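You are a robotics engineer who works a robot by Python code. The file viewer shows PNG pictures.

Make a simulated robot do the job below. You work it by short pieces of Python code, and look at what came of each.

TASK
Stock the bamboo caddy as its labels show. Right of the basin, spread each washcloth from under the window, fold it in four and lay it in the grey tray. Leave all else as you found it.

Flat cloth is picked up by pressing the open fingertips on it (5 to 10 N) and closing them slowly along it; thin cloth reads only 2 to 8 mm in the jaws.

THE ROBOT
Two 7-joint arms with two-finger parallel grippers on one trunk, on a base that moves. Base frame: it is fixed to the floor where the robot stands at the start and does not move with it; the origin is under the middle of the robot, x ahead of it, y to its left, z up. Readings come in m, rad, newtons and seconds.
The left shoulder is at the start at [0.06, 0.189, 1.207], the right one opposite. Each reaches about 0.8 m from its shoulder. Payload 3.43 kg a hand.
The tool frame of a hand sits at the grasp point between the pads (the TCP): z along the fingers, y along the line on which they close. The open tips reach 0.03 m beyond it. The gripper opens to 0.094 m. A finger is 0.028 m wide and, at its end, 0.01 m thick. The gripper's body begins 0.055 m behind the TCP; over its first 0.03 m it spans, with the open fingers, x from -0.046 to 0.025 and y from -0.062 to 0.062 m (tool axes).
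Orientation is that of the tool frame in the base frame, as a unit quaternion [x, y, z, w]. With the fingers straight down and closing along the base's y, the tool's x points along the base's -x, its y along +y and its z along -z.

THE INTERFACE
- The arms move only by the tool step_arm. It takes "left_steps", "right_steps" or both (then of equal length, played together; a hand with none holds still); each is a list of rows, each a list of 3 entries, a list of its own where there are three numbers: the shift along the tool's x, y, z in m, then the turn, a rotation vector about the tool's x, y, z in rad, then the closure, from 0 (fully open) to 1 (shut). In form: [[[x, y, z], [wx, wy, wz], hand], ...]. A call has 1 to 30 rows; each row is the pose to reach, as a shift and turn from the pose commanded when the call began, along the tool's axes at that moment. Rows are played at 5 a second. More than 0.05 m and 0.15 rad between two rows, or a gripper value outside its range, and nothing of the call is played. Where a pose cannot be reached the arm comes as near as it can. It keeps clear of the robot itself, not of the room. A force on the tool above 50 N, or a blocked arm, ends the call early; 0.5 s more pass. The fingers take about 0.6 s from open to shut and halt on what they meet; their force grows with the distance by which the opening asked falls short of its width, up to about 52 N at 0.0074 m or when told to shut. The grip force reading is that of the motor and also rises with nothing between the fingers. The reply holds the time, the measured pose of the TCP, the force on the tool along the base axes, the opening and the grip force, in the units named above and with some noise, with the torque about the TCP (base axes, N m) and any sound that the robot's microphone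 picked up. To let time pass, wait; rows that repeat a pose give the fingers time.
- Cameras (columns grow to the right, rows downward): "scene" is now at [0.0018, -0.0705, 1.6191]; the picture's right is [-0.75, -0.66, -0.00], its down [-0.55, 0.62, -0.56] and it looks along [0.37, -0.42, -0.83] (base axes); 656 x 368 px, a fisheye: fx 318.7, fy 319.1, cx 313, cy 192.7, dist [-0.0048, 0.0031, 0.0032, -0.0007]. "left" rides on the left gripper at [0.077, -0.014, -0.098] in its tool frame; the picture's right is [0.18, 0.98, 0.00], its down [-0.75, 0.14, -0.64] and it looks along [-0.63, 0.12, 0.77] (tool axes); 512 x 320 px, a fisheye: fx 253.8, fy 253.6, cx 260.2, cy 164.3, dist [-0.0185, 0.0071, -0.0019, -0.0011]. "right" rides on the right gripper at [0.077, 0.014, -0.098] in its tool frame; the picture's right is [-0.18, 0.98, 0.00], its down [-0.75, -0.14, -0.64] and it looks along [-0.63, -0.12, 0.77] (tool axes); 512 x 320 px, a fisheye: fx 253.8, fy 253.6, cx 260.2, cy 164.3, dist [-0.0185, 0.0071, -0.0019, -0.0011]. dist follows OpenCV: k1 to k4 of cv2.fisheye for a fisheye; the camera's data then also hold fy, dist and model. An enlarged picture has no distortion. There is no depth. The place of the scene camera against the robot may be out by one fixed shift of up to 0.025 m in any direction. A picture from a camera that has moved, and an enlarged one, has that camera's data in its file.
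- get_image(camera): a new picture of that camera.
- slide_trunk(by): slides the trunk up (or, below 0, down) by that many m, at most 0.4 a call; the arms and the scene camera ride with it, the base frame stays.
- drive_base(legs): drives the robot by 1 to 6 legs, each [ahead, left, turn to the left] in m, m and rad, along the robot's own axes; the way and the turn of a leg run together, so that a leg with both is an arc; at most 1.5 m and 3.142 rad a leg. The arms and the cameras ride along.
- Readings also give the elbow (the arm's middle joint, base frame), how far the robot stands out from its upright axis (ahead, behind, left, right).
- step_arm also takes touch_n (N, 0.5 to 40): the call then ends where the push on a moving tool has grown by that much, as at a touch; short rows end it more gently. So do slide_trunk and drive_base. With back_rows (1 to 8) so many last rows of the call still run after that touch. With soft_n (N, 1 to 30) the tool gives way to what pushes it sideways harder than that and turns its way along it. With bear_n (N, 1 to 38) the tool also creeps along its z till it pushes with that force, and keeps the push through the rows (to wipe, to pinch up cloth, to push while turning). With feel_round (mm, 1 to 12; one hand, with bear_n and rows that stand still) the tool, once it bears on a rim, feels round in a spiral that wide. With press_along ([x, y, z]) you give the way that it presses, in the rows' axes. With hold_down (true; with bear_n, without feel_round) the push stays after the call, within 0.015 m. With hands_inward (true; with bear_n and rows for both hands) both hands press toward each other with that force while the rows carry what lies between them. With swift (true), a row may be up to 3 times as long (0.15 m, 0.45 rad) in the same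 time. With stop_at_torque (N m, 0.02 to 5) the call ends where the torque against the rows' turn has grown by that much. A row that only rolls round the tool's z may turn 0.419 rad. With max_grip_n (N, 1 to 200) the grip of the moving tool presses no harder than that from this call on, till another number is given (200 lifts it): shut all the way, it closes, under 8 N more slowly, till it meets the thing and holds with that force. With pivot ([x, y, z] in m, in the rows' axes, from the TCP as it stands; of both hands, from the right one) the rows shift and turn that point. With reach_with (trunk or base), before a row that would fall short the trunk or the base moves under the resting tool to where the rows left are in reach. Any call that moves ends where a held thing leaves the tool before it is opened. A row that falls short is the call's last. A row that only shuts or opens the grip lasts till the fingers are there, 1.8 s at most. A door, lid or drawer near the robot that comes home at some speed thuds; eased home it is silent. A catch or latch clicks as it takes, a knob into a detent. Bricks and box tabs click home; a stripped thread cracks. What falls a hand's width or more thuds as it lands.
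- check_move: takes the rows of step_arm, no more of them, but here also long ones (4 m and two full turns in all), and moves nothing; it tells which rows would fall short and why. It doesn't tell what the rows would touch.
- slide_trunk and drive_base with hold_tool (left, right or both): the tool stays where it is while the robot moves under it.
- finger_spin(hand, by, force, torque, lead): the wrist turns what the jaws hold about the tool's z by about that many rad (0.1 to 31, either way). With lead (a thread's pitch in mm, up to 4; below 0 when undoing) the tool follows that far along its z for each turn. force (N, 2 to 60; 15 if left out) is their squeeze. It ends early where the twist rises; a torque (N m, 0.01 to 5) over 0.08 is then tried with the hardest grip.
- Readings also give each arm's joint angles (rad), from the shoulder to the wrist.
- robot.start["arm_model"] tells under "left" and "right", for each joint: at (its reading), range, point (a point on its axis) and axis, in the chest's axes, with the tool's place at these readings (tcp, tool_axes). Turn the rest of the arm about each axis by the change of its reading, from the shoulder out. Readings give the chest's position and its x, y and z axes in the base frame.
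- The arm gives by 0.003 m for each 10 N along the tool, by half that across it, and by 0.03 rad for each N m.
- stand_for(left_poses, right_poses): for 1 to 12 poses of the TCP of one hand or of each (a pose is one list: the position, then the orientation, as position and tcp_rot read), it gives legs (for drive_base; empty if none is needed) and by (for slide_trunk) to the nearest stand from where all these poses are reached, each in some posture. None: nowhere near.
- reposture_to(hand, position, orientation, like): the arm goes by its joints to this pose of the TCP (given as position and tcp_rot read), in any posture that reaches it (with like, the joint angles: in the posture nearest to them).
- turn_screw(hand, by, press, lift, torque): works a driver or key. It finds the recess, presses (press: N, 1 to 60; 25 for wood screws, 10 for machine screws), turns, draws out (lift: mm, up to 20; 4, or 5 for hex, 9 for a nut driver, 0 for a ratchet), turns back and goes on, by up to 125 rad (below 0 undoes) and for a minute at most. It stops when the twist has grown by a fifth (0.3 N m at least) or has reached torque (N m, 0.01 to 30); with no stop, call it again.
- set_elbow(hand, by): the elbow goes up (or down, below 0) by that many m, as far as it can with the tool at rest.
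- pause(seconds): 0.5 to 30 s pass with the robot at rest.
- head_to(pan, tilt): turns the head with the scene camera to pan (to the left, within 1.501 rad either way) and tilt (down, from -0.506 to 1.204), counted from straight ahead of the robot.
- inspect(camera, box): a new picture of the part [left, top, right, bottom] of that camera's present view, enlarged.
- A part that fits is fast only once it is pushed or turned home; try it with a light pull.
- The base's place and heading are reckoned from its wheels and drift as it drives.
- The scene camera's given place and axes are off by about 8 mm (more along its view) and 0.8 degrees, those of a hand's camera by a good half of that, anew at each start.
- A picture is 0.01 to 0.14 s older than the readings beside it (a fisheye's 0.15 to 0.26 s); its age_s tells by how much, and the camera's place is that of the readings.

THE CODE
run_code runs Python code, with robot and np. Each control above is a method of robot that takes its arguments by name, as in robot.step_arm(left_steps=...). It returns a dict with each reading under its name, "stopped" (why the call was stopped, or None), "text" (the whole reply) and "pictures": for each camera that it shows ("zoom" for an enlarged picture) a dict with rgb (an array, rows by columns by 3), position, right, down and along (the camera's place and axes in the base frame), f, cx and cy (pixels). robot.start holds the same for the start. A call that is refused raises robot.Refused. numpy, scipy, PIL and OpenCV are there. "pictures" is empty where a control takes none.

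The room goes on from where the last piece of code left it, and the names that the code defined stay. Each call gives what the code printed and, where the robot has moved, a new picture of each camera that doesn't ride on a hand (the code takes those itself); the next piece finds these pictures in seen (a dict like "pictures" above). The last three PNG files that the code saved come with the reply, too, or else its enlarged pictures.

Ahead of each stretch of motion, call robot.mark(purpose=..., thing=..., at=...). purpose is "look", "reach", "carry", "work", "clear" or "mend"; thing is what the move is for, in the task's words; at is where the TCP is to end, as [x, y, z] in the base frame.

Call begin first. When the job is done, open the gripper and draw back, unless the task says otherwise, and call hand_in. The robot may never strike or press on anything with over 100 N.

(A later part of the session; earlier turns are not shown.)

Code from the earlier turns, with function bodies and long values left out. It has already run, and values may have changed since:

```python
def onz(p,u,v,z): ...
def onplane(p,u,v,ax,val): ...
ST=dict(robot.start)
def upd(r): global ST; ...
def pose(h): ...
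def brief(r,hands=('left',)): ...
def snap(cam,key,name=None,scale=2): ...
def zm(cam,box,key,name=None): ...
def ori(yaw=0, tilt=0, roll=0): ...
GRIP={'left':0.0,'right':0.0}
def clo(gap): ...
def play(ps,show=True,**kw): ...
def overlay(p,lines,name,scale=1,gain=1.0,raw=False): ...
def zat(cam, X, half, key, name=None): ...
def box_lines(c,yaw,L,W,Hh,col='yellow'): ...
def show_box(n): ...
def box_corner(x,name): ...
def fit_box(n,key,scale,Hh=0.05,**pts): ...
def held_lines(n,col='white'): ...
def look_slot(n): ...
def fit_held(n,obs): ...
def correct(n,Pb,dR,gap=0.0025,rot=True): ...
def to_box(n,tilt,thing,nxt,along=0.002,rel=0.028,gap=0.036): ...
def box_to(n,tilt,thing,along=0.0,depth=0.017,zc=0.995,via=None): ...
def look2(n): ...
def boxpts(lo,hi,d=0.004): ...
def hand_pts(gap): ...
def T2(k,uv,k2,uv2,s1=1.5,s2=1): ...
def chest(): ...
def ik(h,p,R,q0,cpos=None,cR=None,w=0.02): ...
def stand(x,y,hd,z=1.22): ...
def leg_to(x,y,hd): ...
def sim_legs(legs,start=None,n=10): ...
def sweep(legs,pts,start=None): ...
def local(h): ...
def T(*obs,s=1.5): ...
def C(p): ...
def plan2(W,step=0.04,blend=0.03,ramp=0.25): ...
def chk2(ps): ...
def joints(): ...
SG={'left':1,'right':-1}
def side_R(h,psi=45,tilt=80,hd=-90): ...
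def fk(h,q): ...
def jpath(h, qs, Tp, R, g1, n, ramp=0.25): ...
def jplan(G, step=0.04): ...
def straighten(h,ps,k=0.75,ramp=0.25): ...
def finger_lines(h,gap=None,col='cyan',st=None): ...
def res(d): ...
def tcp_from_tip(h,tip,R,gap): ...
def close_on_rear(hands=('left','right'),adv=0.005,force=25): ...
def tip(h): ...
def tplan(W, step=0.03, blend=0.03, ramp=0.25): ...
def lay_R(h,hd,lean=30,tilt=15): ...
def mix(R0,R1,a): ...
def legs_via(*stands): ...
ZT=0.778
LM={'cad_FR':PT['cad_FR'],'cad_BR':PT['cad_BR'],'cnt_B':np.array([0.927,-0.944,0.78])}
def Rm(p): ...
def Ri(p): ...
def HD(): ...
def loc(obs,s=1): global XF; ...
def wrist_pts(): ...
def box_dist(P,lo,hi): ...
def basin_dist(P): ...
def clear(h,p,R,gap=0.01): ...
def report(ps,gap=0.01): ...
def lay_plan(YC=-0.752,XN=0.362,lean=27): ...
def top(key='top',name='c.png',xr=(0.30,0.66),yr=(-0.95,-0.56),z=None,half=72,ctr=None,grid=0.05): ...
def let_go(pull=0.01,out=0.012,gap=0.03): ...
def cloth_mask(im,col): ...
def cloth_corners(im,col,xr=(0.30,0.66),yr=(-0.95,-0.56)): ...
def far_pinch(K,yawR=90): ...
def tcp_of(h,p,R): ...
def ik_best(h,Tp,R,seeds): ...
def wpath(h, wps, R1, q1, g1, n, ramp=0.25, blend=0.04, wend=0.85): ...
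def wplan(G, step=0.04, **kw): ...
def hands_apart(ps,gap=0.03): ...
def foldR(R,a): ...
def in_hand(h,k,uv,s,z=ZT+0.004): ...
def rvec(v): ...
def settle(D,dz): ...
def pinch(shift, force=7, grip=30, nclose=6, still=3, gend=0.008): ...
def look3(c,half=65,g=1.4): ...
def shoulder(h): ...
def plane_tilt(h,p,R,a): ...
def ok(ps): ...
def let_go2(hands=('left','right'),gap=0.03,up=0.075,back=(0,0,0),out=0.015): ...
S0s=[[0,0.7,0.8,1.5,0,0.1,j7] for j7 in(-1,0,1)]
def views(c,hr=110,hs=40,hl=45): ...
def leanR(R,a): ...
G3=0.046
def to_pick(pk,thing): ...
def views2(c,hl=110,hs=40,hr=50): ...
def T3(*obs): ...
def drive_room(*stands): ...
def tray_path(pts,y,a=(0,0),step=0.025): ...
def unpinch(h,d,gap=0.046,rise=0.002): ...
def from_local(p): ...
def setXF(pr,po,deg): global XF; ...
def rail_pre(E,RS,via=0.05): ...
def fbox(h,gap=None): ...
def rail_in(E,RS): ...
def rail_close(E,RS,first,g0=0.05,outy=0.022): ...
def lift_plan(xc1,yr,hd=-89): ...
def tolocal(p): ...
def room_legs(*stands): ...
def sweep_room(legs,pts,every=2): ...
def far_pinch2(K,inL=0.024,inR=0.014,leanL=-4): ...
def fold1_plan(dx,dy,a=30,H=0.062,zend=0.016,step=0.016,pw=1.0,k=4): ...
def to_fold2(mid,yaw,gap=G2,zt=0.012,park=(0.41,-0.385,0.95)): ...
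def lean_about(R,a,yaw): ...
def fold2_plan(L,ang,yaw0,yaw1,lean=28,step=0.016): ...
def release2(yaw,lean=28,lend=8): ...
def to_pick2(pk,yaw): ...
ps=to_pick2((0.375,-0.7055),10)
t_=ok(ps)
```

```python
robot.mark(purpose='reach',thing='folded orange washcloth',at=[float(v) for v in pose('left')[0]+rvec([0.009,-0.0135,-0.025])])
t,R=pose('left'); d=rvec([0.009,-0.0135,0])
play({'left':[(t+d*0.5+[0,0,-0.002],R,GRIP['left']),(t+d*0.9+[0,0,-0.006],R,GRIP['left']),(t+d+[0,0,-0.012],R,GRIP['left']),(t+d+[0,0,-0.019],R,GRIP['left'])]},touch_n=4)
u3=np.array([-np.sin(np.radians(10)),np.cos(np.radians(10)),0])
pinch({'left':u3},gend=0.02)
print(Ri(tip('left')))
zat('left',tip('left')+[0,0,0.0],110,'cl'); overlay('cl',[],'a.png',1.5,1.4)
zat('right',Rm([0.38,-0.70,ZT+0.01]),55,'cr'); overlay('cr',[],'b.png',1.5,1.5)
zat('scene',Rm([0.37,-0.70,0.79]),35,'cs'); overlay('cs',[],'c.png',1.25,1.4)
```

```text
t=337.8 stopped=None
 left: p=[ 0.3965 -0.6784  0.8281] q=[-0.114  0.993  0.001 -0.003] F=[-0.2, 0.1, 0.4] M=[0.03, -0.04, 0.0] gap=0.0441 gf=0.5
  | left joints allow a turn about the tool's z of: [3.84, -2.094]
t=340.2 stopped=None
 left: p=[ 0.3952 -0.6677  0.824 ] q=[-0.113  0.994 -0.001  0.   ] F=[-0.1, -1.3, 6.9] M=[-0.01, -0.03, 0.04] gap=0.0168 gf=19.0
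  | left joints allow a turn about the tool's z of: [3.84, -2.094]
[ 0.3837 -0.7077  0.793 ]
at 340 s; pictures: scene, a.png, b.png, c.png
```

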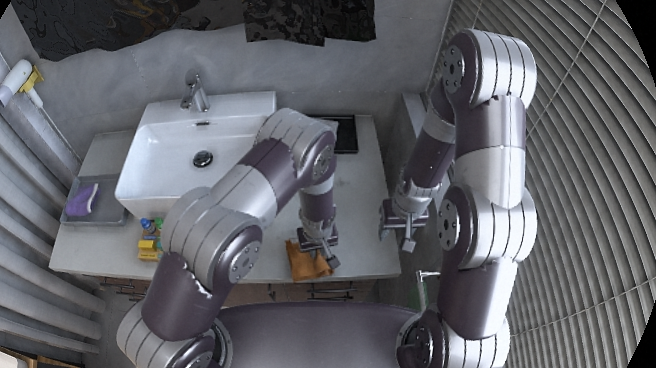

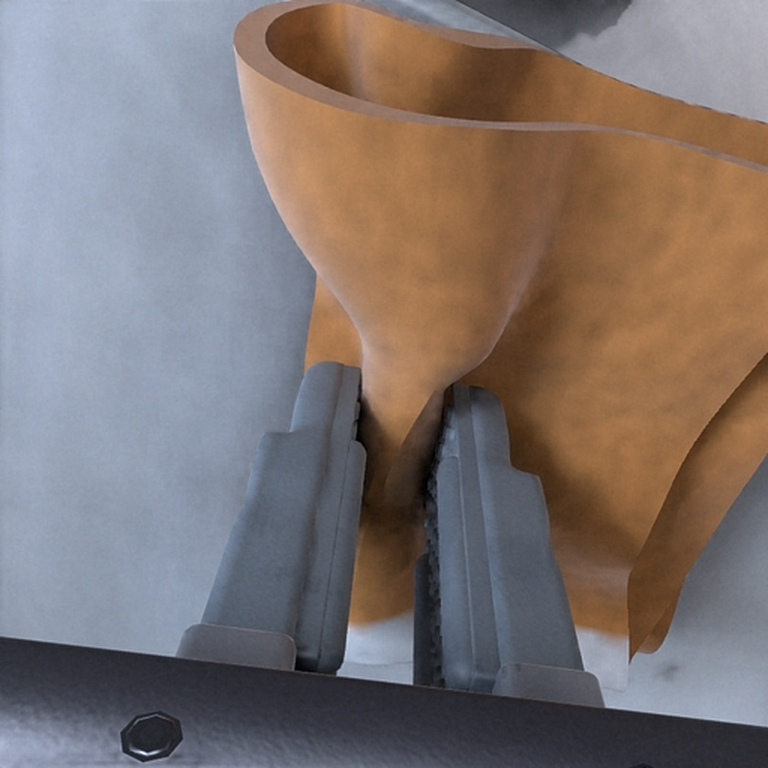

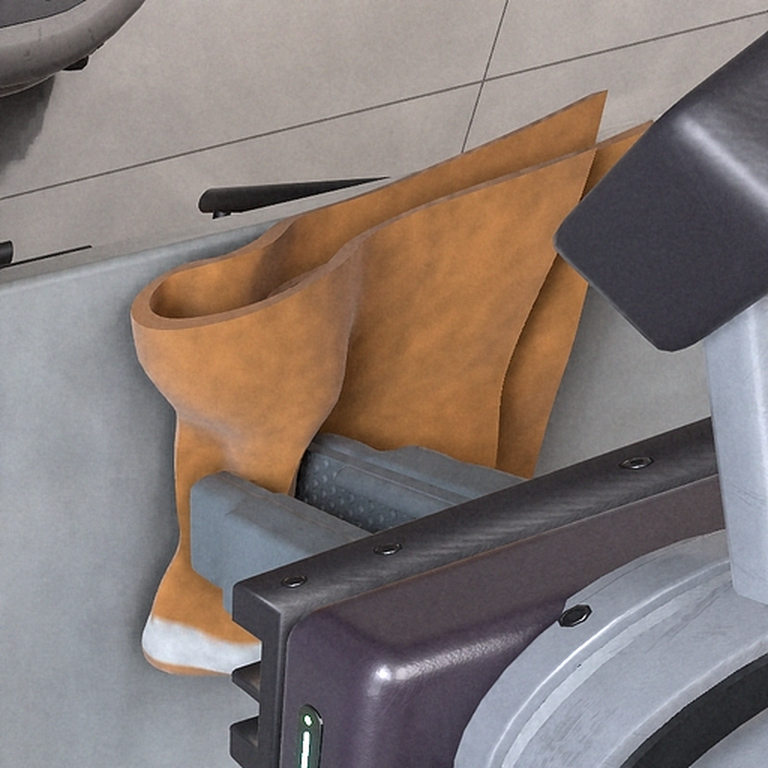

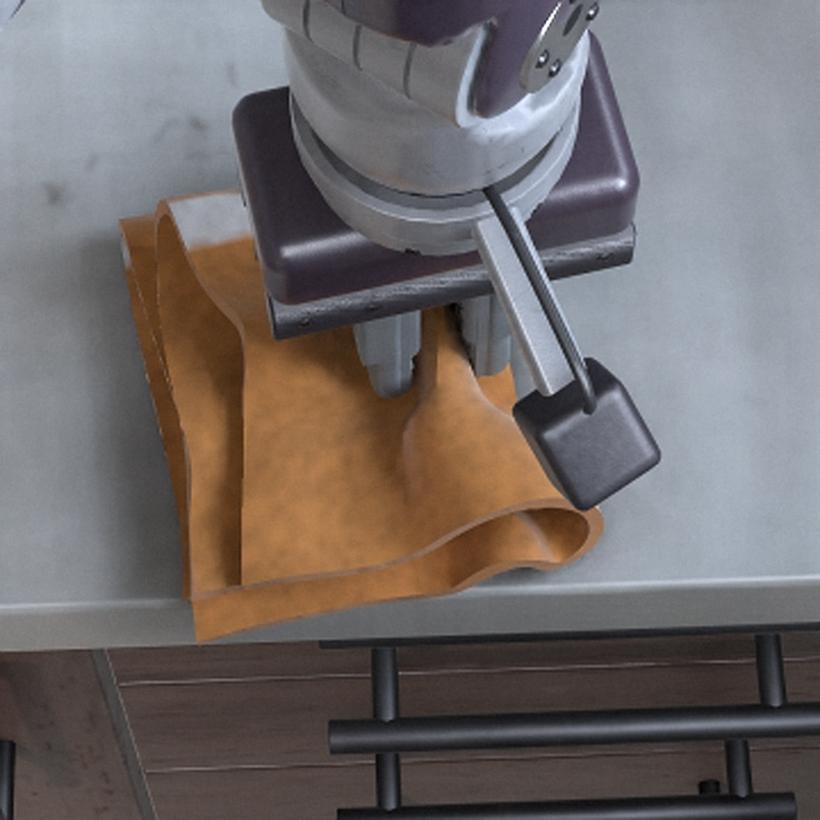

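```python
def lift_folded(endp,yaw1=-90):
    p=tip('left'); R0=pose('left')[1]; RT_=ori(HD()+yaw1,0)
    W={'left':[(p+rvec([0.001,0.008,0.04]),R0,1.0),(p+rvec([0.004,0.035,0.12]),mix(R0,RT_,0.08),1.0),(p+rvec([0.012,0.08,0.20]),mix(R0,RT_,0.45),1.0),(Rm(endp),RT_,1.0)]}
    return tplan(W,step=0.022)
ps=lift_folded([0.415,-0.52,1.03]); t_=ok(ps); print(len(ps['left']),t_); report(ps,0.015)
if 'every row' in t_:
    robot.mark(purpose='carry',thing='folded orange washcloth',at=[float(v) for v in ps['left'][-1][0]])
    play(ps); joints()
    views2(tip('left')-[0,0,0.06],110,55,60)
```

```text
Traceback (most recent call last):
  File "code162", line 5, in <module>
    ps=lift_folded([0.415,-0.52,1.03]); t_=ok(ps); print(len(ps['left']),t_); report(ps,0.015)
                                           ~~^^^^
  File "code89", line 13, in ok
    def ok(ps): return robot.check_move(**{h+'_steps':torows(h,v) for h,v in ps.items()})['text']
                       ~~~~~~~~~~~~~~~~^^^^^^^^^^^^^^^^^^^^^^^^^^^^^^^^^^^^^^^^^^^^^^^^^^
Refused: the rows must be a list of 1 to 30 entries
at 340 s; pictures: none, as the robot has not moved
```

```python
def lift_folded(endp,yaw1=-90,step=0.03):
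    p=tip('left'); R0=pose('left')[1]; RT_=ori(HD()+yaw1,0)
    W={'left':[(p+rvec([0.001,0.008,0.04]),R0,1.0),(p+rvec([0.004,0.035,0.12]),mix(R0,RT_,0.08),1.0),(p+rvec([0.012,0.08,0.20]),mix(R0,RT_,0.45),1.0),(Rm(endp),RT_,1.0)]}
    return tplan(W,step=step)
ps=lift_folded([0.415,-0.52,1.03],step=0.032); print(len(ps['left'])); t_=ok(ps); print(t_); report(ps,0.015)
if 'every row' in t_:
    robot.mark(purpose='carry',thing='folded orange washcloth',at=[float(v) for v in ps['left'][-1][0]])
    play(ps); joints()
    views2(tip('left')-[0,0,0.06],110,55,60)
```

```text
22
every row is in reach
left {'basin': 0.124, 'sill': 0.267, 'blind': 0.329, 'caddy': 0.175, 'tray': 0.318, 'rail': 0.213, 'top': 0.107}
t=345.2 stopped=None
 left: p=[ 0.4172 -0.4783  1.0591] q=[ 0.69   0.724  0.001 -0.003] F=[-0.1, -0.4, -1.3] M=[0.03, -0.03, 0.19] gap=0.0129 gf=26.3
  | left joints allow a turn about the tool's z of: [1.396, -4.363]
qL [-0.044, 0.342, 0.236, 2.087, -0.012, 0.478, -1.484] qR [-0.002, 0.78, -0.126, 2.428, 0.047, 0.065, -0.082] chest [0.0367, -0.6594, 1.2253]
at 346 s; pictures: scene, a.png, b.png, c.png
```

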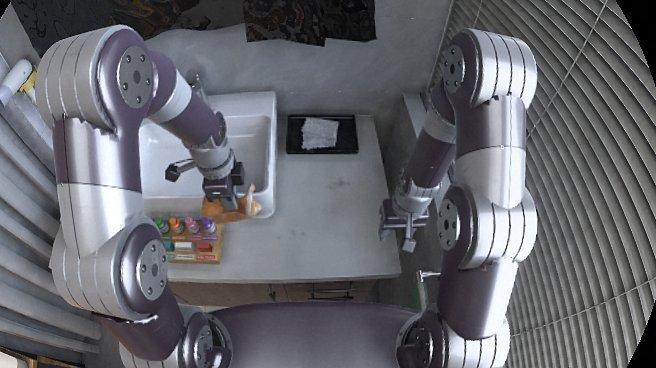

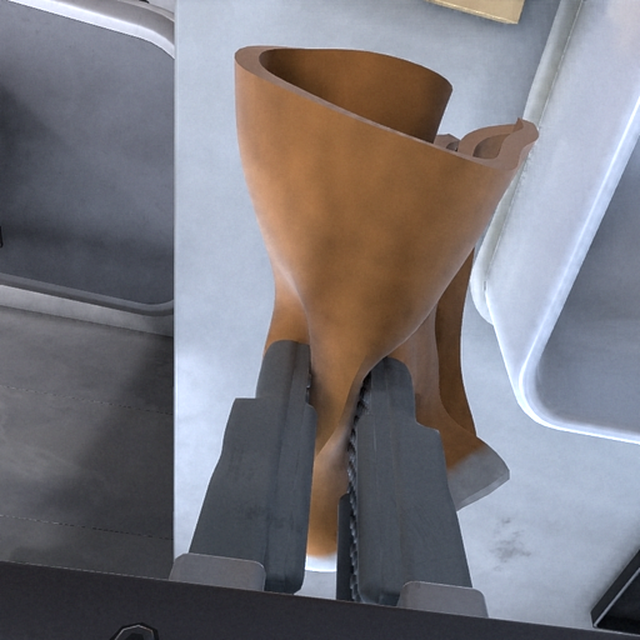

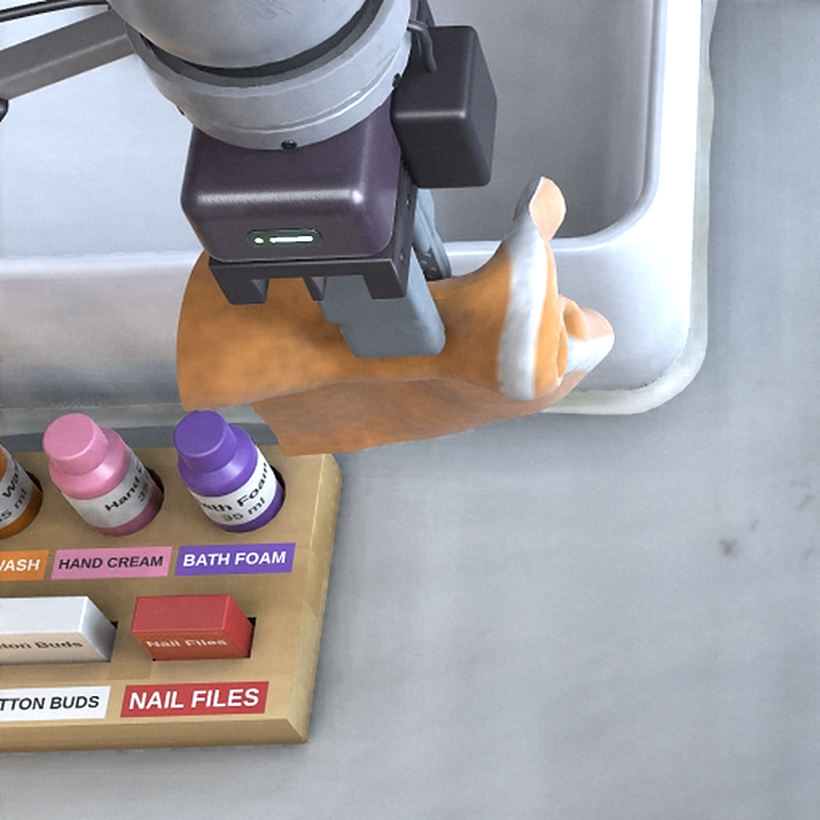

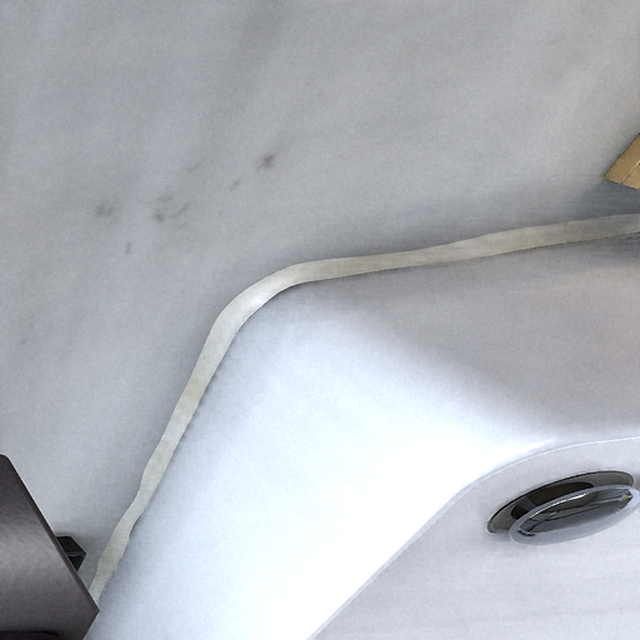

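```python
tp=tip('left')
for uv in((283,456),(545,410)):
    for dx in(-0.015,0,0.015): print(uv,dx,np.round(Ri(onplane(C('cs'),uv[0]/1.25,uv[1]/1.25,0,tp[0]+dx)),3))
print(Ri(tp),local('left'),local('right'))
legs=room_legs((0.04,-0.19,0)); print(legs)
```

```text
(283, 456) -0.015 [ 0.402 -0.464  0.956]
(283, 456) 0 [ 0.418 -0.454  0.926]
(283, 456) 0.015 [ 0.433 -0.444  0.896]
(545, 410) -0.015 [ 0.398 -0.56   0.99 ]
(545, 410) 0 [ 0.413 -0.554  0.962]
(545, 410) 0.015 [ 0.428 -0.548  0.933]
[ 0.4147 -0.5193  1.0281] [0.3839 0.1738] [ 0.3458 -0.1899]
[[0.006657728970892827, 0.4908126465933754, 0.03272921033570153]]
at 346 s; pictures: none, as the robot has not moved
```

```python
robot.mark(purpose='carry',thing='folded orange washcloth',at=[float(v) for v in Rm([0.425,-0.016,1.06])])
r=upd(robot.drive_base(legs=legs)); brief(r); print(r['robot x, y, heading'])
snap('scene','S12','a.png',2)
zm('scene',[290,190,430,310],'S12a'); overlay('S12a',[([Rm(LM[n])],'red') for n in('cad_FR','cad_BR','cad_FL','cad_BL')],'b.png',1.5,1.3)
zm('scene',[160,130,300,270],'S12b'); overlay('S12b',[([Rm([x,y,0.814]) for x,y in((0.488,-0.079),(0.685,-0.079),(0.685,0.217),(0.488,0.217),(0.488,-0.079))],'red')],'c.png',1.5,1.3)
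```

```text
t=348.6 stopped=None
 left: p=[0.3991 0.0238 1.0596] q=[ 0.676  0.737  0.002 -0.003] F=[-0.2, -0.5, -0.5] M=[0.06, -0.03, 0.14] gap=0.0129 gf=25.9
[0.0237, -0.1716, 0.055]
at 349 s; pictures: scene, a.png, b.png, c.png
```

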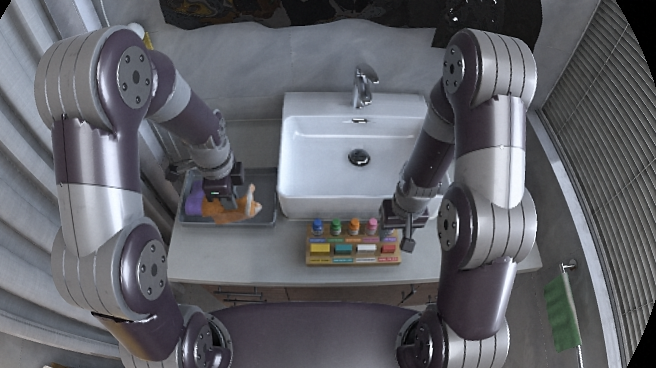

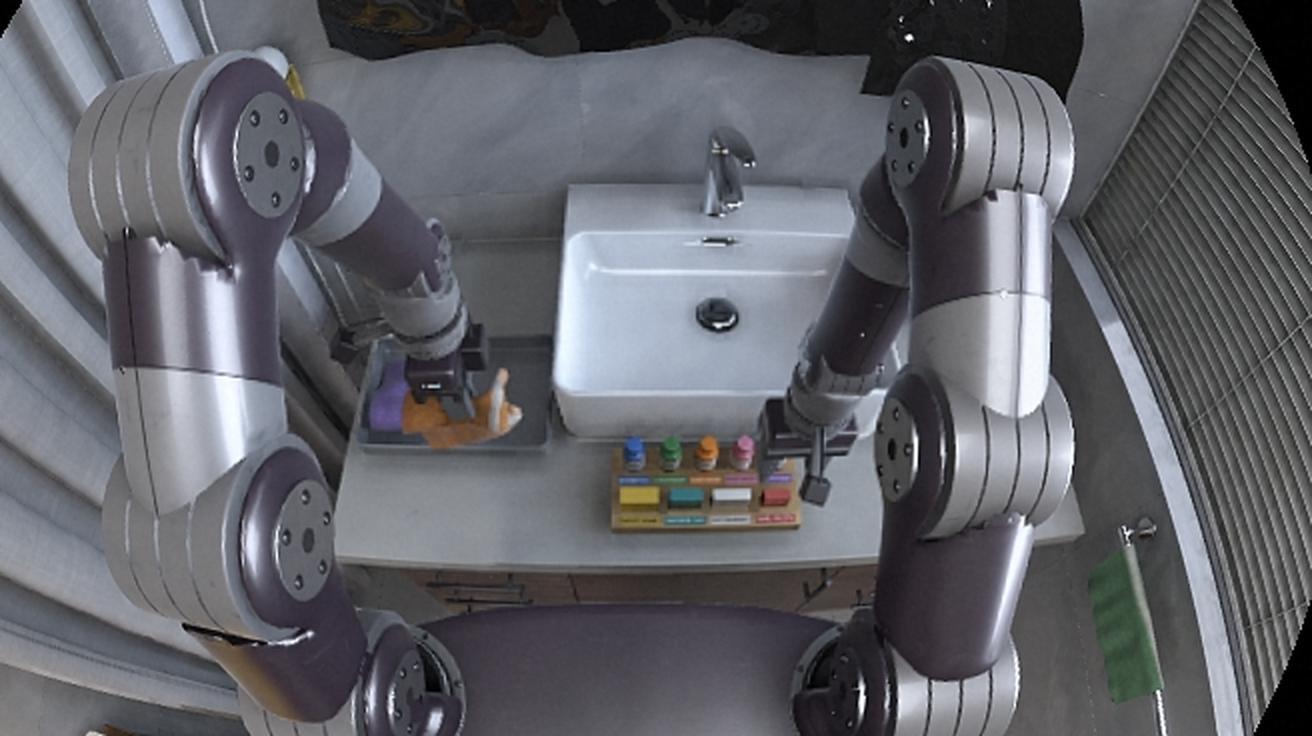

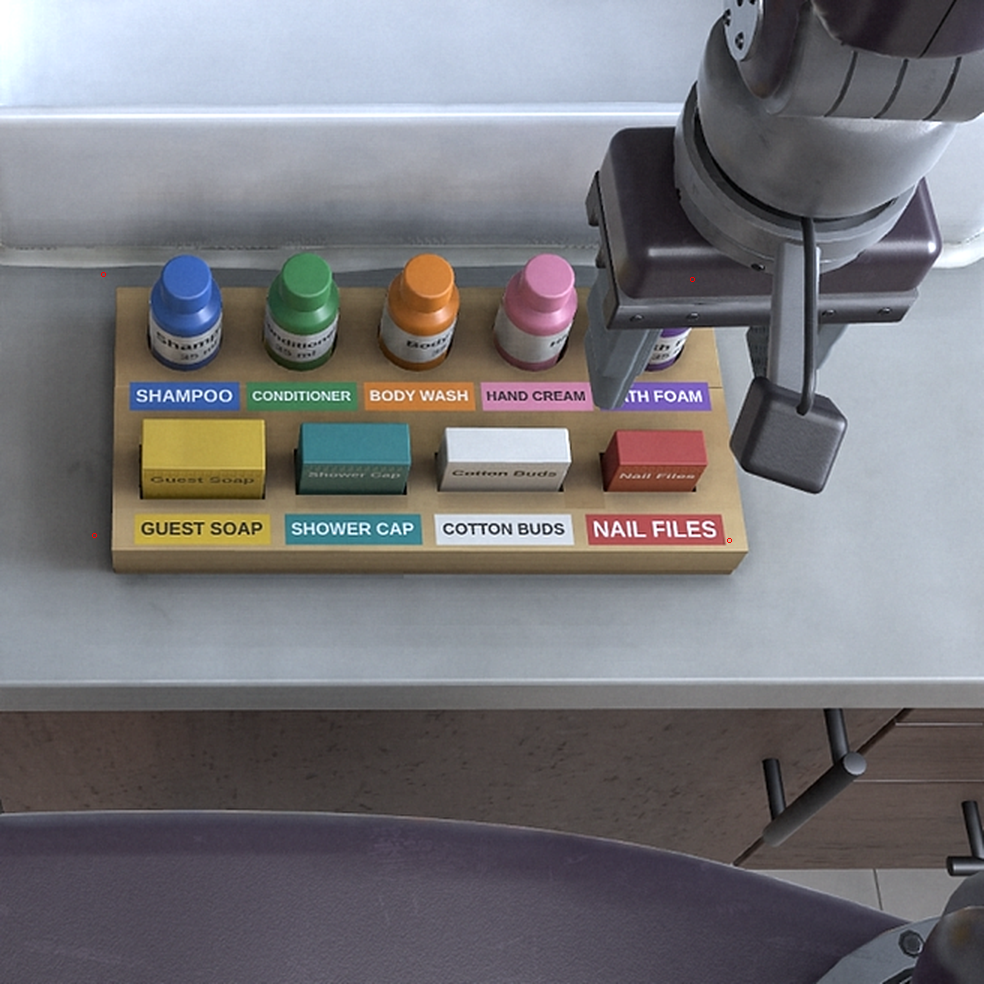

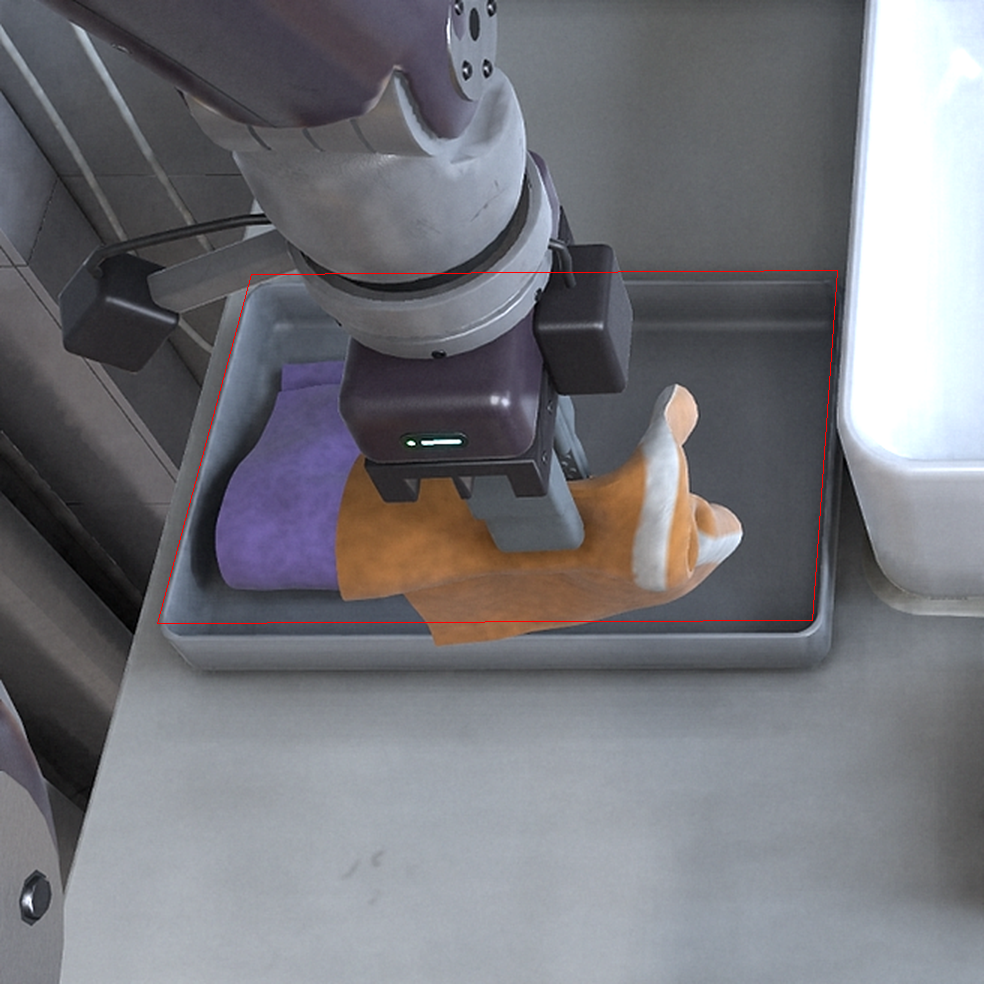

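```python
loc([('cad_FL','S12a',112,550),('cad_FR','S12a',748,551),('cad_BL','S12a',117,288)],s=1.5)
for uv in((163,632),(818,632),(838,281),(248,283)): print(np.round(Ri(onz(C('S12b'),uv[0]/1.5,uv[1]/1.5,0.814)),3))
RT=ori(HD()-90,0); YT=0.004
ps=tray_path([(0.54,1.02),(0.61,0.985),(0.638,0.945)],YT); t_=ok(ps); print(len(ps['left']),t_); report(ps,0.015)
if 'every row' in t_:
    robot.mark(purpose='carry',thing='folded orange washcloth',at=[float(v) for v in Rm([0.57,YT,0.834])])
    play(ps); joints()
    views2(tip('left')-[0,0,0.08],110,45,45)
```

```text
XF [-0.0294  0.0104  0.0559] deg 3.2025811657721355 res [-0.0002  0.0001 -0.     -0.0002  0.0003  0.0001]
[0.494 0.22  0.814]
[ 0.489 -0.076  0.814]
[ 0.686 -0.075  0.814]
[0.689 0.222 0.814]
10 every row is in reach
left {'basin': 0.088, 'sill': 0.995, 'blind': 1.033, 'caddy': 0.211, 'tray': 0.617, 'rail': 0.949, 'top': 0.25}
t=352.1 stopped=None
 left: p=[0.6082 0.0504 0.9761] q=[ 0.687  0.727 -0.001  0.002] F=[0.0, -0.2, -0.8] M=[0.01, -0.02, 0.19] gap=0.0129 gf=26.2
  | left joints allow a turn about the tool's z of: [1.396, -4.538]
qL [0.003, 1.117, 0.028, 1.124, 0.007, 0.871, -1.576] qR [-0.002, 0.778, -0.126, 2.431, 0.049, 0.061, -0.082] chest [0.0278, -0.1705, 1.2254]
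at 353 s; pictures: scene, a.png, b.png, c.png
```

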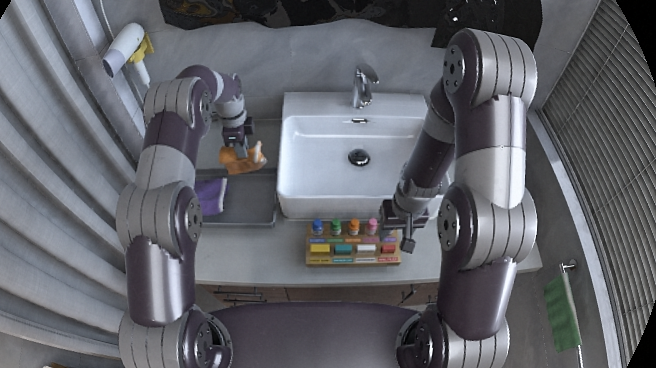

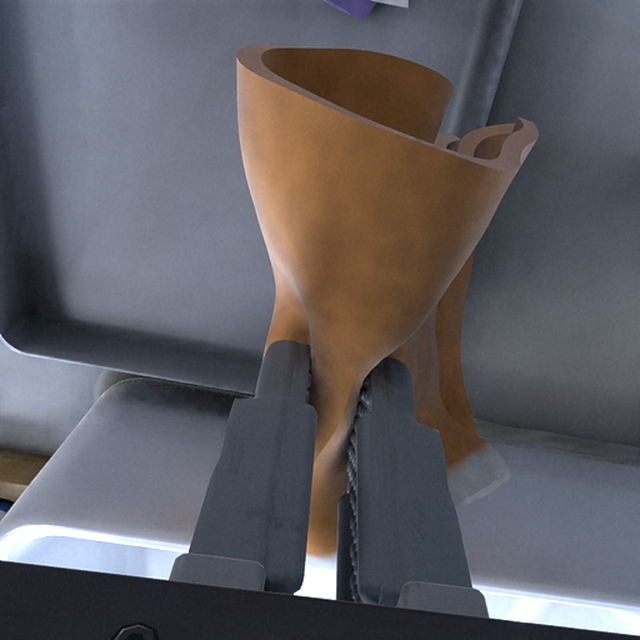

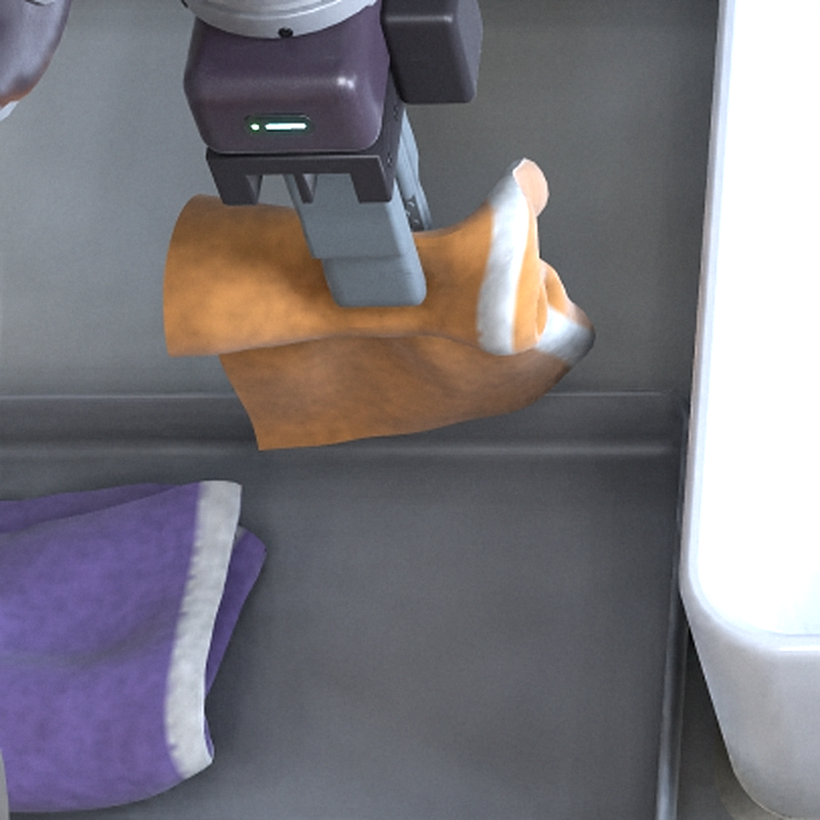

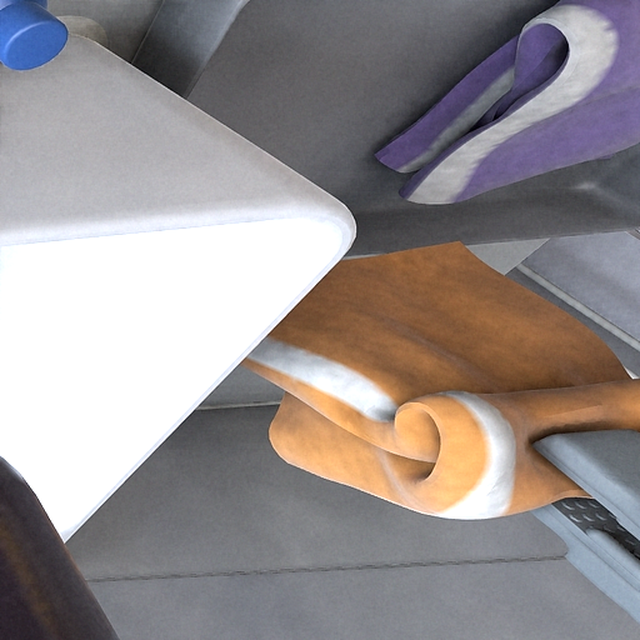

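```python
X,e=T(('cs',260,449),('cr',460,241),s=1.25); print(Ri(X),e)
X,e=T(('cs',525,160),('cr',272,440),s=1.25); print(Ri(X),e)
for x in(0.63,0.645,0.66): print(x,Ri(onplane(C('cs'),595/1.25,335/1.25,0,Rm([x,-0.06,0])[0])))
X,e=T(('cs',265,548),('cr',375,155),s=1.25); print('purple',Ri(X),e)
X,e=T(('cs',240,484),('cr',402,195),s=1.25); print('purple top',Ri(X),e)
print(Ri(tip('left')))
```

```text
[0.6355 0.0668 0.8485] [0.0016, 0.0016]
[ 0.7133 -0.0265  0.9059] [0.0043, 0.0043]
0.63 [ 0.63   -0.0606  0.9198]
0.645 [ 0.6452 -0.057   0.9003]
0.66 [ 0.6604 -0.0534  0.8808]
purple [0.6311 0.0779 0.7916] [0.0022, 0.0022]
purple top [0.6476 0.0855 0.8085] [0.0026, 0.0026]
[0.6389 0.0042 0.9451]
at 353 s; pictures: none, as the robot has not moved
```

```python
YT=0.007
ps=tray_path([(0.637,0.895),(0.620,0.868),(0.600,0.842),(0.582,0.821),(0.571,0.808)],YT,step=0.014); t_=ok(ps); print(len(ps['left']),t_); report(ps,0.015)
if 'every row' in t_:
    robot.mark(purpose='carry',thing='lay the orange washcloth in the grey tray',at=[float(v) for v in ps['left'][-1][0]])
    play(ps); joints(); print(Ri(tip('left')))
    views2(Rm([0.58,0.02,0.80]),110,40,40)
```

```text
12 every row is in reach
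left {'basin': 0.051, 'sill': 0.989, 'blind': 1.049, 'caddy': 0.138, 'tray': 0.595, 'rail': 0.953, 'top': 0.113}
t=355.6 stopped=None
 left: p=[0.5397 0.0494 0.8387] q=[ 0.687  0.727  0.001 -0.001] F=[-0.1, -0.2, -0.5] M=[0.05, -0.06, 0.18] gap=0.0125 gf=29.7
  | left joints allow a turn about the tool's z of: [1.396, -4.538]
qL [0.007, 1.204, 0.223, 1.248, -0.007, 0.466, -1.566] qR [-0.002, 0.778, -0.126, 2.429, 0.049, 0.063, -0.082] chest [0.0277, -0.1705, 1.2254]
[0.5704 0.0073 0.8077]
at 356 s; pictures: scene, a.png, b.png, c.png
```

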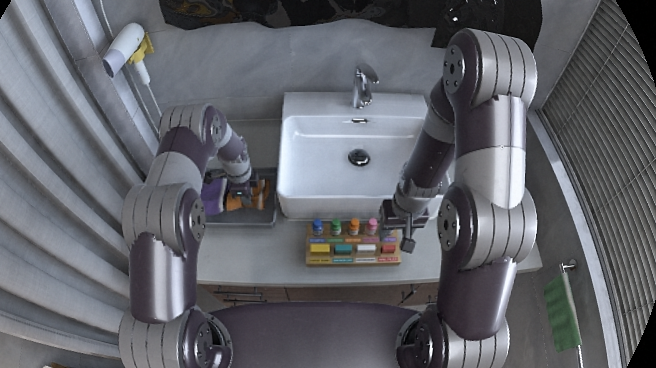

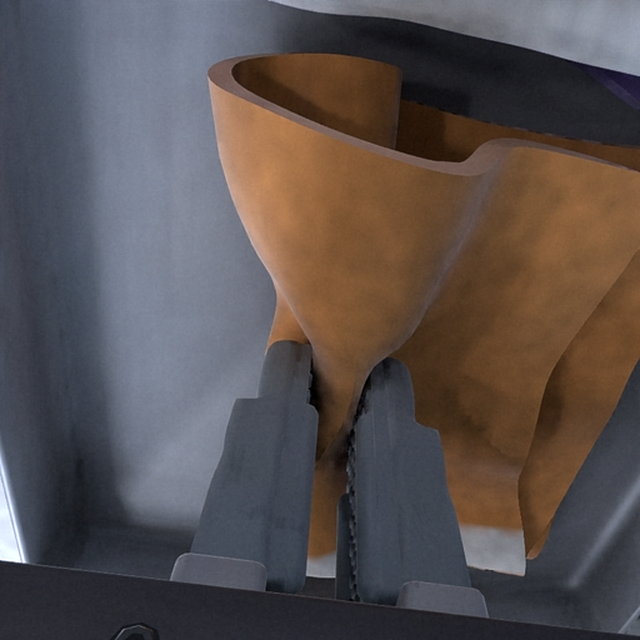

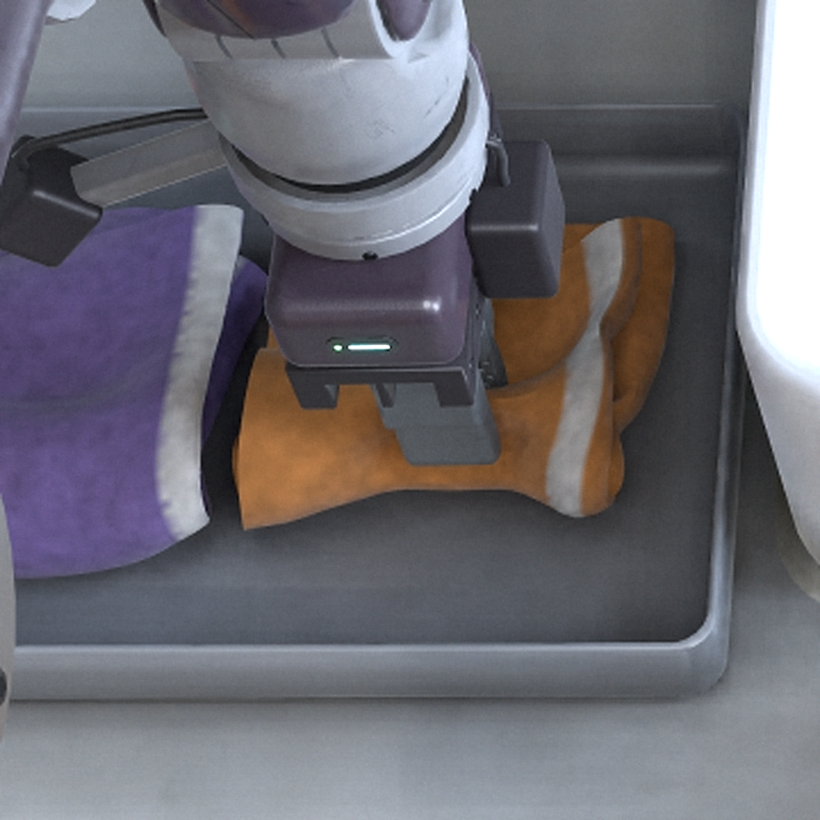

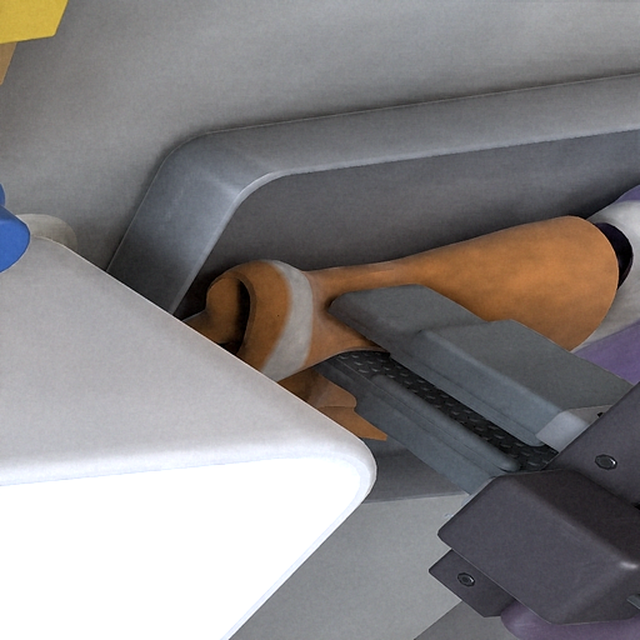

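```python
t,R=pose('left'); d0=rvec([-0.005,0,-0.004])
rows=[(t+d0*0.6,R,1.0),(t+d0,R,1.0)]+[(p+d0,R_,g) for p,R_,g in unpinch('left',[-1,0,0])]
e=rows[-1][0]; rows+=[(e+rvec([-0.012,0.003,0.03]),R,rows[-1][2]),(e+rvec([-0.03,0.006,0.05]),R,rows[-1][2]),(e+rvec([-0.04,0.008,0.058]),R,rows[-1][2])]
ps={'left':rows}; print(ok(ps)); report(ps,0.046)
robot.mark(purpose='clear',thing='orange washcloth',at=[float(v) for v in rows[-1][0]])
play(ps); print(Ri(tip('left')))
zat('left',Rm([0.59,0.03,0.79]),110,'cl'); overlay('cl',[],'a.png',1.5,1.4)
zat('scene',Rm([0.59,0.06,0.79]),50,'cs'); overlay('cs',[],'b.png',1.25,1.4)
zat('right',Rm([0.57,0.04,0.80]),40,'cr'); overlay('cr',[],'c.png',1.25,1.5)
```

```text
every row is in reach
left {'basin': 0.051, 'sill': 0.989, 'blind': 1.051, 'caddy': 0.131, 'tray': 0.596, 'rail': 0.948, 'top': 0.109}
t=358.6 stopped=None
 left: p=[0.4778 0.0544 0.9454] q=[ 0.688  0.726  0.001 -0.001] F=[0.0, 0.0, -0.5] M=[-0.03, -0.02, 0.0] gap=0.0464 gf=0.0
  | left joints allow a turn about the tool's z of: [1.396, -4.538]
[0.5088 0.0157 0.9144]
at 359 s; pictures: scene, a.png, b.png, c.png
```

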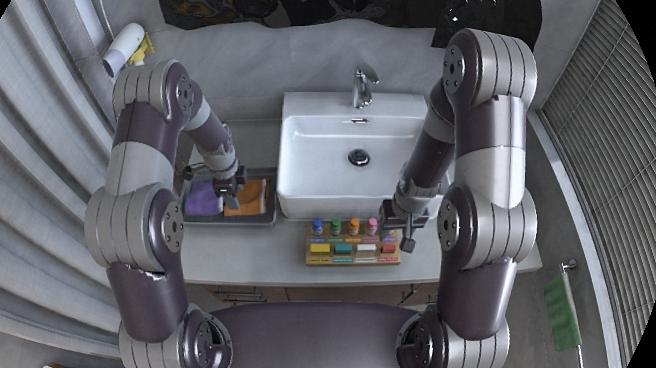

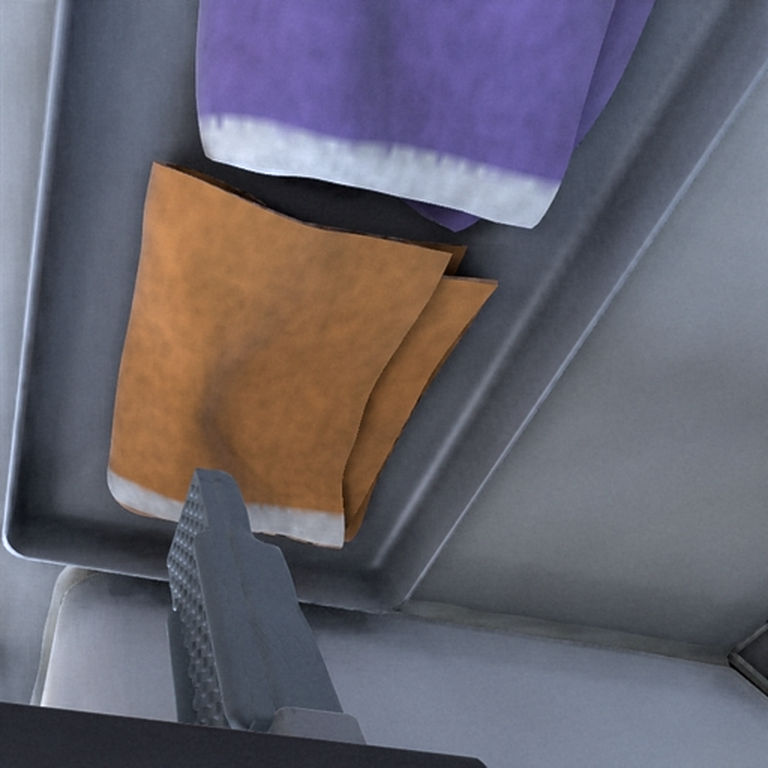

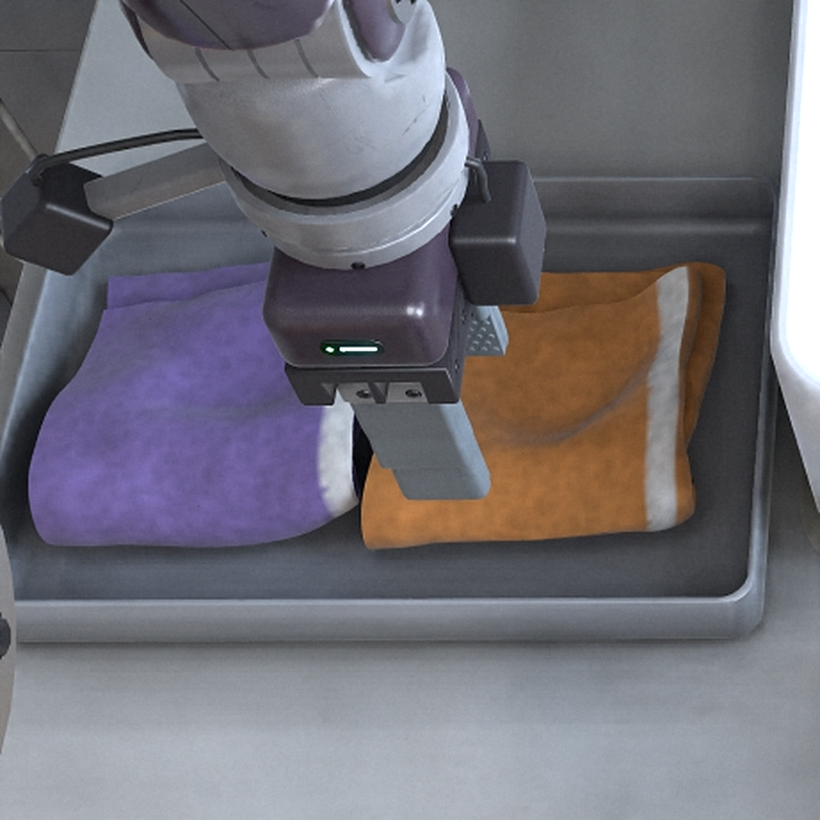

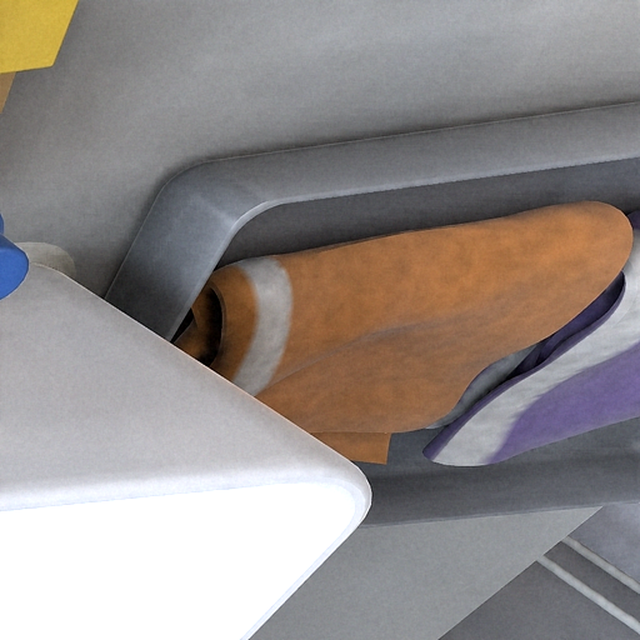

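```python
hd=np.degrees(ST['robot x, y, heading'][2])
RL=ori(hd-30,0); eL=from_local([0.33,0.245,0.95])
qL=ik_best('left',tcp_of('left',eL,RL),RL,S0s); print(qL)
ps=wplan({'left':([eL],RL,qL,clo(0.05))}); print(len(ps['left']),ok(ps)); print(local('right'))
legs=room_legs((-0.055,-0.33,-35),(-0.015,-0.495,-90)); print(legs)
sweep_room(legs,[(0.36,0.245),(0.38,-0.19)],every=2)
```

```text
[ 0.2028  0.2086  0.7504  1.973  -0.0023  0.2086 -0.7221]
10 every row is in reach
[ 0.3483 -0.188 ]
[[-0.050368828368748564, -0.17081650871245244, -0.6099696522929334], [0.17132948507822077, -0.04231410552287103, -0.959931088596881]]
[ 0.04 -0.18 -0.05] maxx 0.27 miny -0.43 [[0.4, 0.06], [0.42, -0.37]]
[ 0.03 -0.22 -7.04] maxx 0.29 miny -0.49 [[0.42, -0.02], [0.38, -0.45]]
[  0.01  -0.25 -14.03] maxx 0.30 miny -0.55 [[0.42, -0.1], [0.34, -0.53]]
[ -0.01  -0.28 -21.02] maxx 0.30 miny -0.60 [[0.42, -0.18], [0.28, -0.59]]
[ -0.03  -0.31 -28.01] maxx 0.29 miny -0.63 [[0.4, -0.26], [0.22, -0.65]]
[ -0.06  -0.33 -35.  ] maxx 0.28 miny -0.67 [[0.38, -0.34], [0.15, -0.7]]
[ -0.03  -0.36 -46.  ] maxx 0.31 miny -0.70 [[0.39, -0.45], [0.09, -0.76]]
[ -0.02  -0.39 -57.  ] maxx 0.32 miny -0.72 [[0.38, -0.56], [0.03, -0.81]]
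[ -0.01  -0.42 -68.  ] maxx 0.31 miny -0.73 [[0.35, -0.67], [-0.05, -0.85]]
[ -0.01  -0.46 -79.  ] maxx 0.28 miny -0.73 [[0.3, -0.77], [-0.12, -0.87]]
[ -0.01  -0.5  -90.  ] maxx 0.24 miny -0.73 [[0.23, -0.86], [-0.2, -0.88]]
at 359 s; pictures: scene
```

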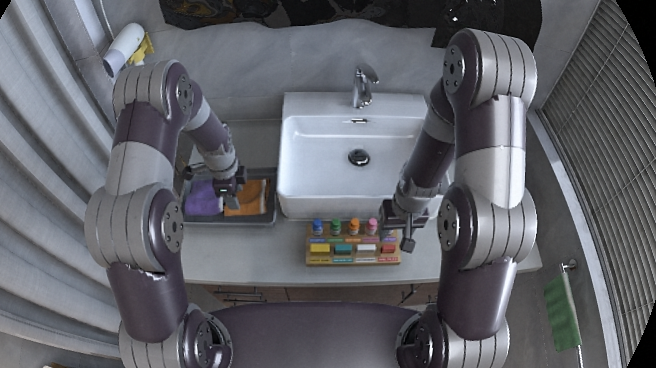

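```python
legs=room_legs((-0.08,-0.33,-35),(-0.025,-0.495,-90))
robot.mark(purpose='reach',thing='green washcloth',at=[float(v) for v in Rm([0.06,-0.97,0.88])])
play(ps)
zat('scene',Rm([0.59,0.06,0.79]),50,'tray2'); overlay('tray2',[],'t.png',1.25,1.4)
r=upd(robot.drive_base(legs=legs)); print(r['stopped'],r['robot x, y, heading']); joints()
snap('scene','S13','a.png',2); snap('left','L13','b.png',2); snap('right','R13','c.png',2)
```

```text
t=361.0 stopped=None
 left: p=[0.3398 0.0916 0.9807] q=[0.231 0.973 0.    0.   ] F=[-0.6, -0.3, -0.3] M=[0.04, -0.1, 0.01] gap=0.0491 gf=0.1
  | left joints allow a turn about the tool's z of: [2.269, -3.665]
None [-0.0225, -0.4808, -1.489]
qL [0.204, 0.422, 0.414, 2.185, -0.017, 0.12, -0.709] qR [-0.002, 0.775, -0.115, 2.421, 0.047, 0.066, -0.082] chest [-0.0232, -0.4846, 1.2252]
at 366 s; pictures: scene, a.png, b.png, c.png
```

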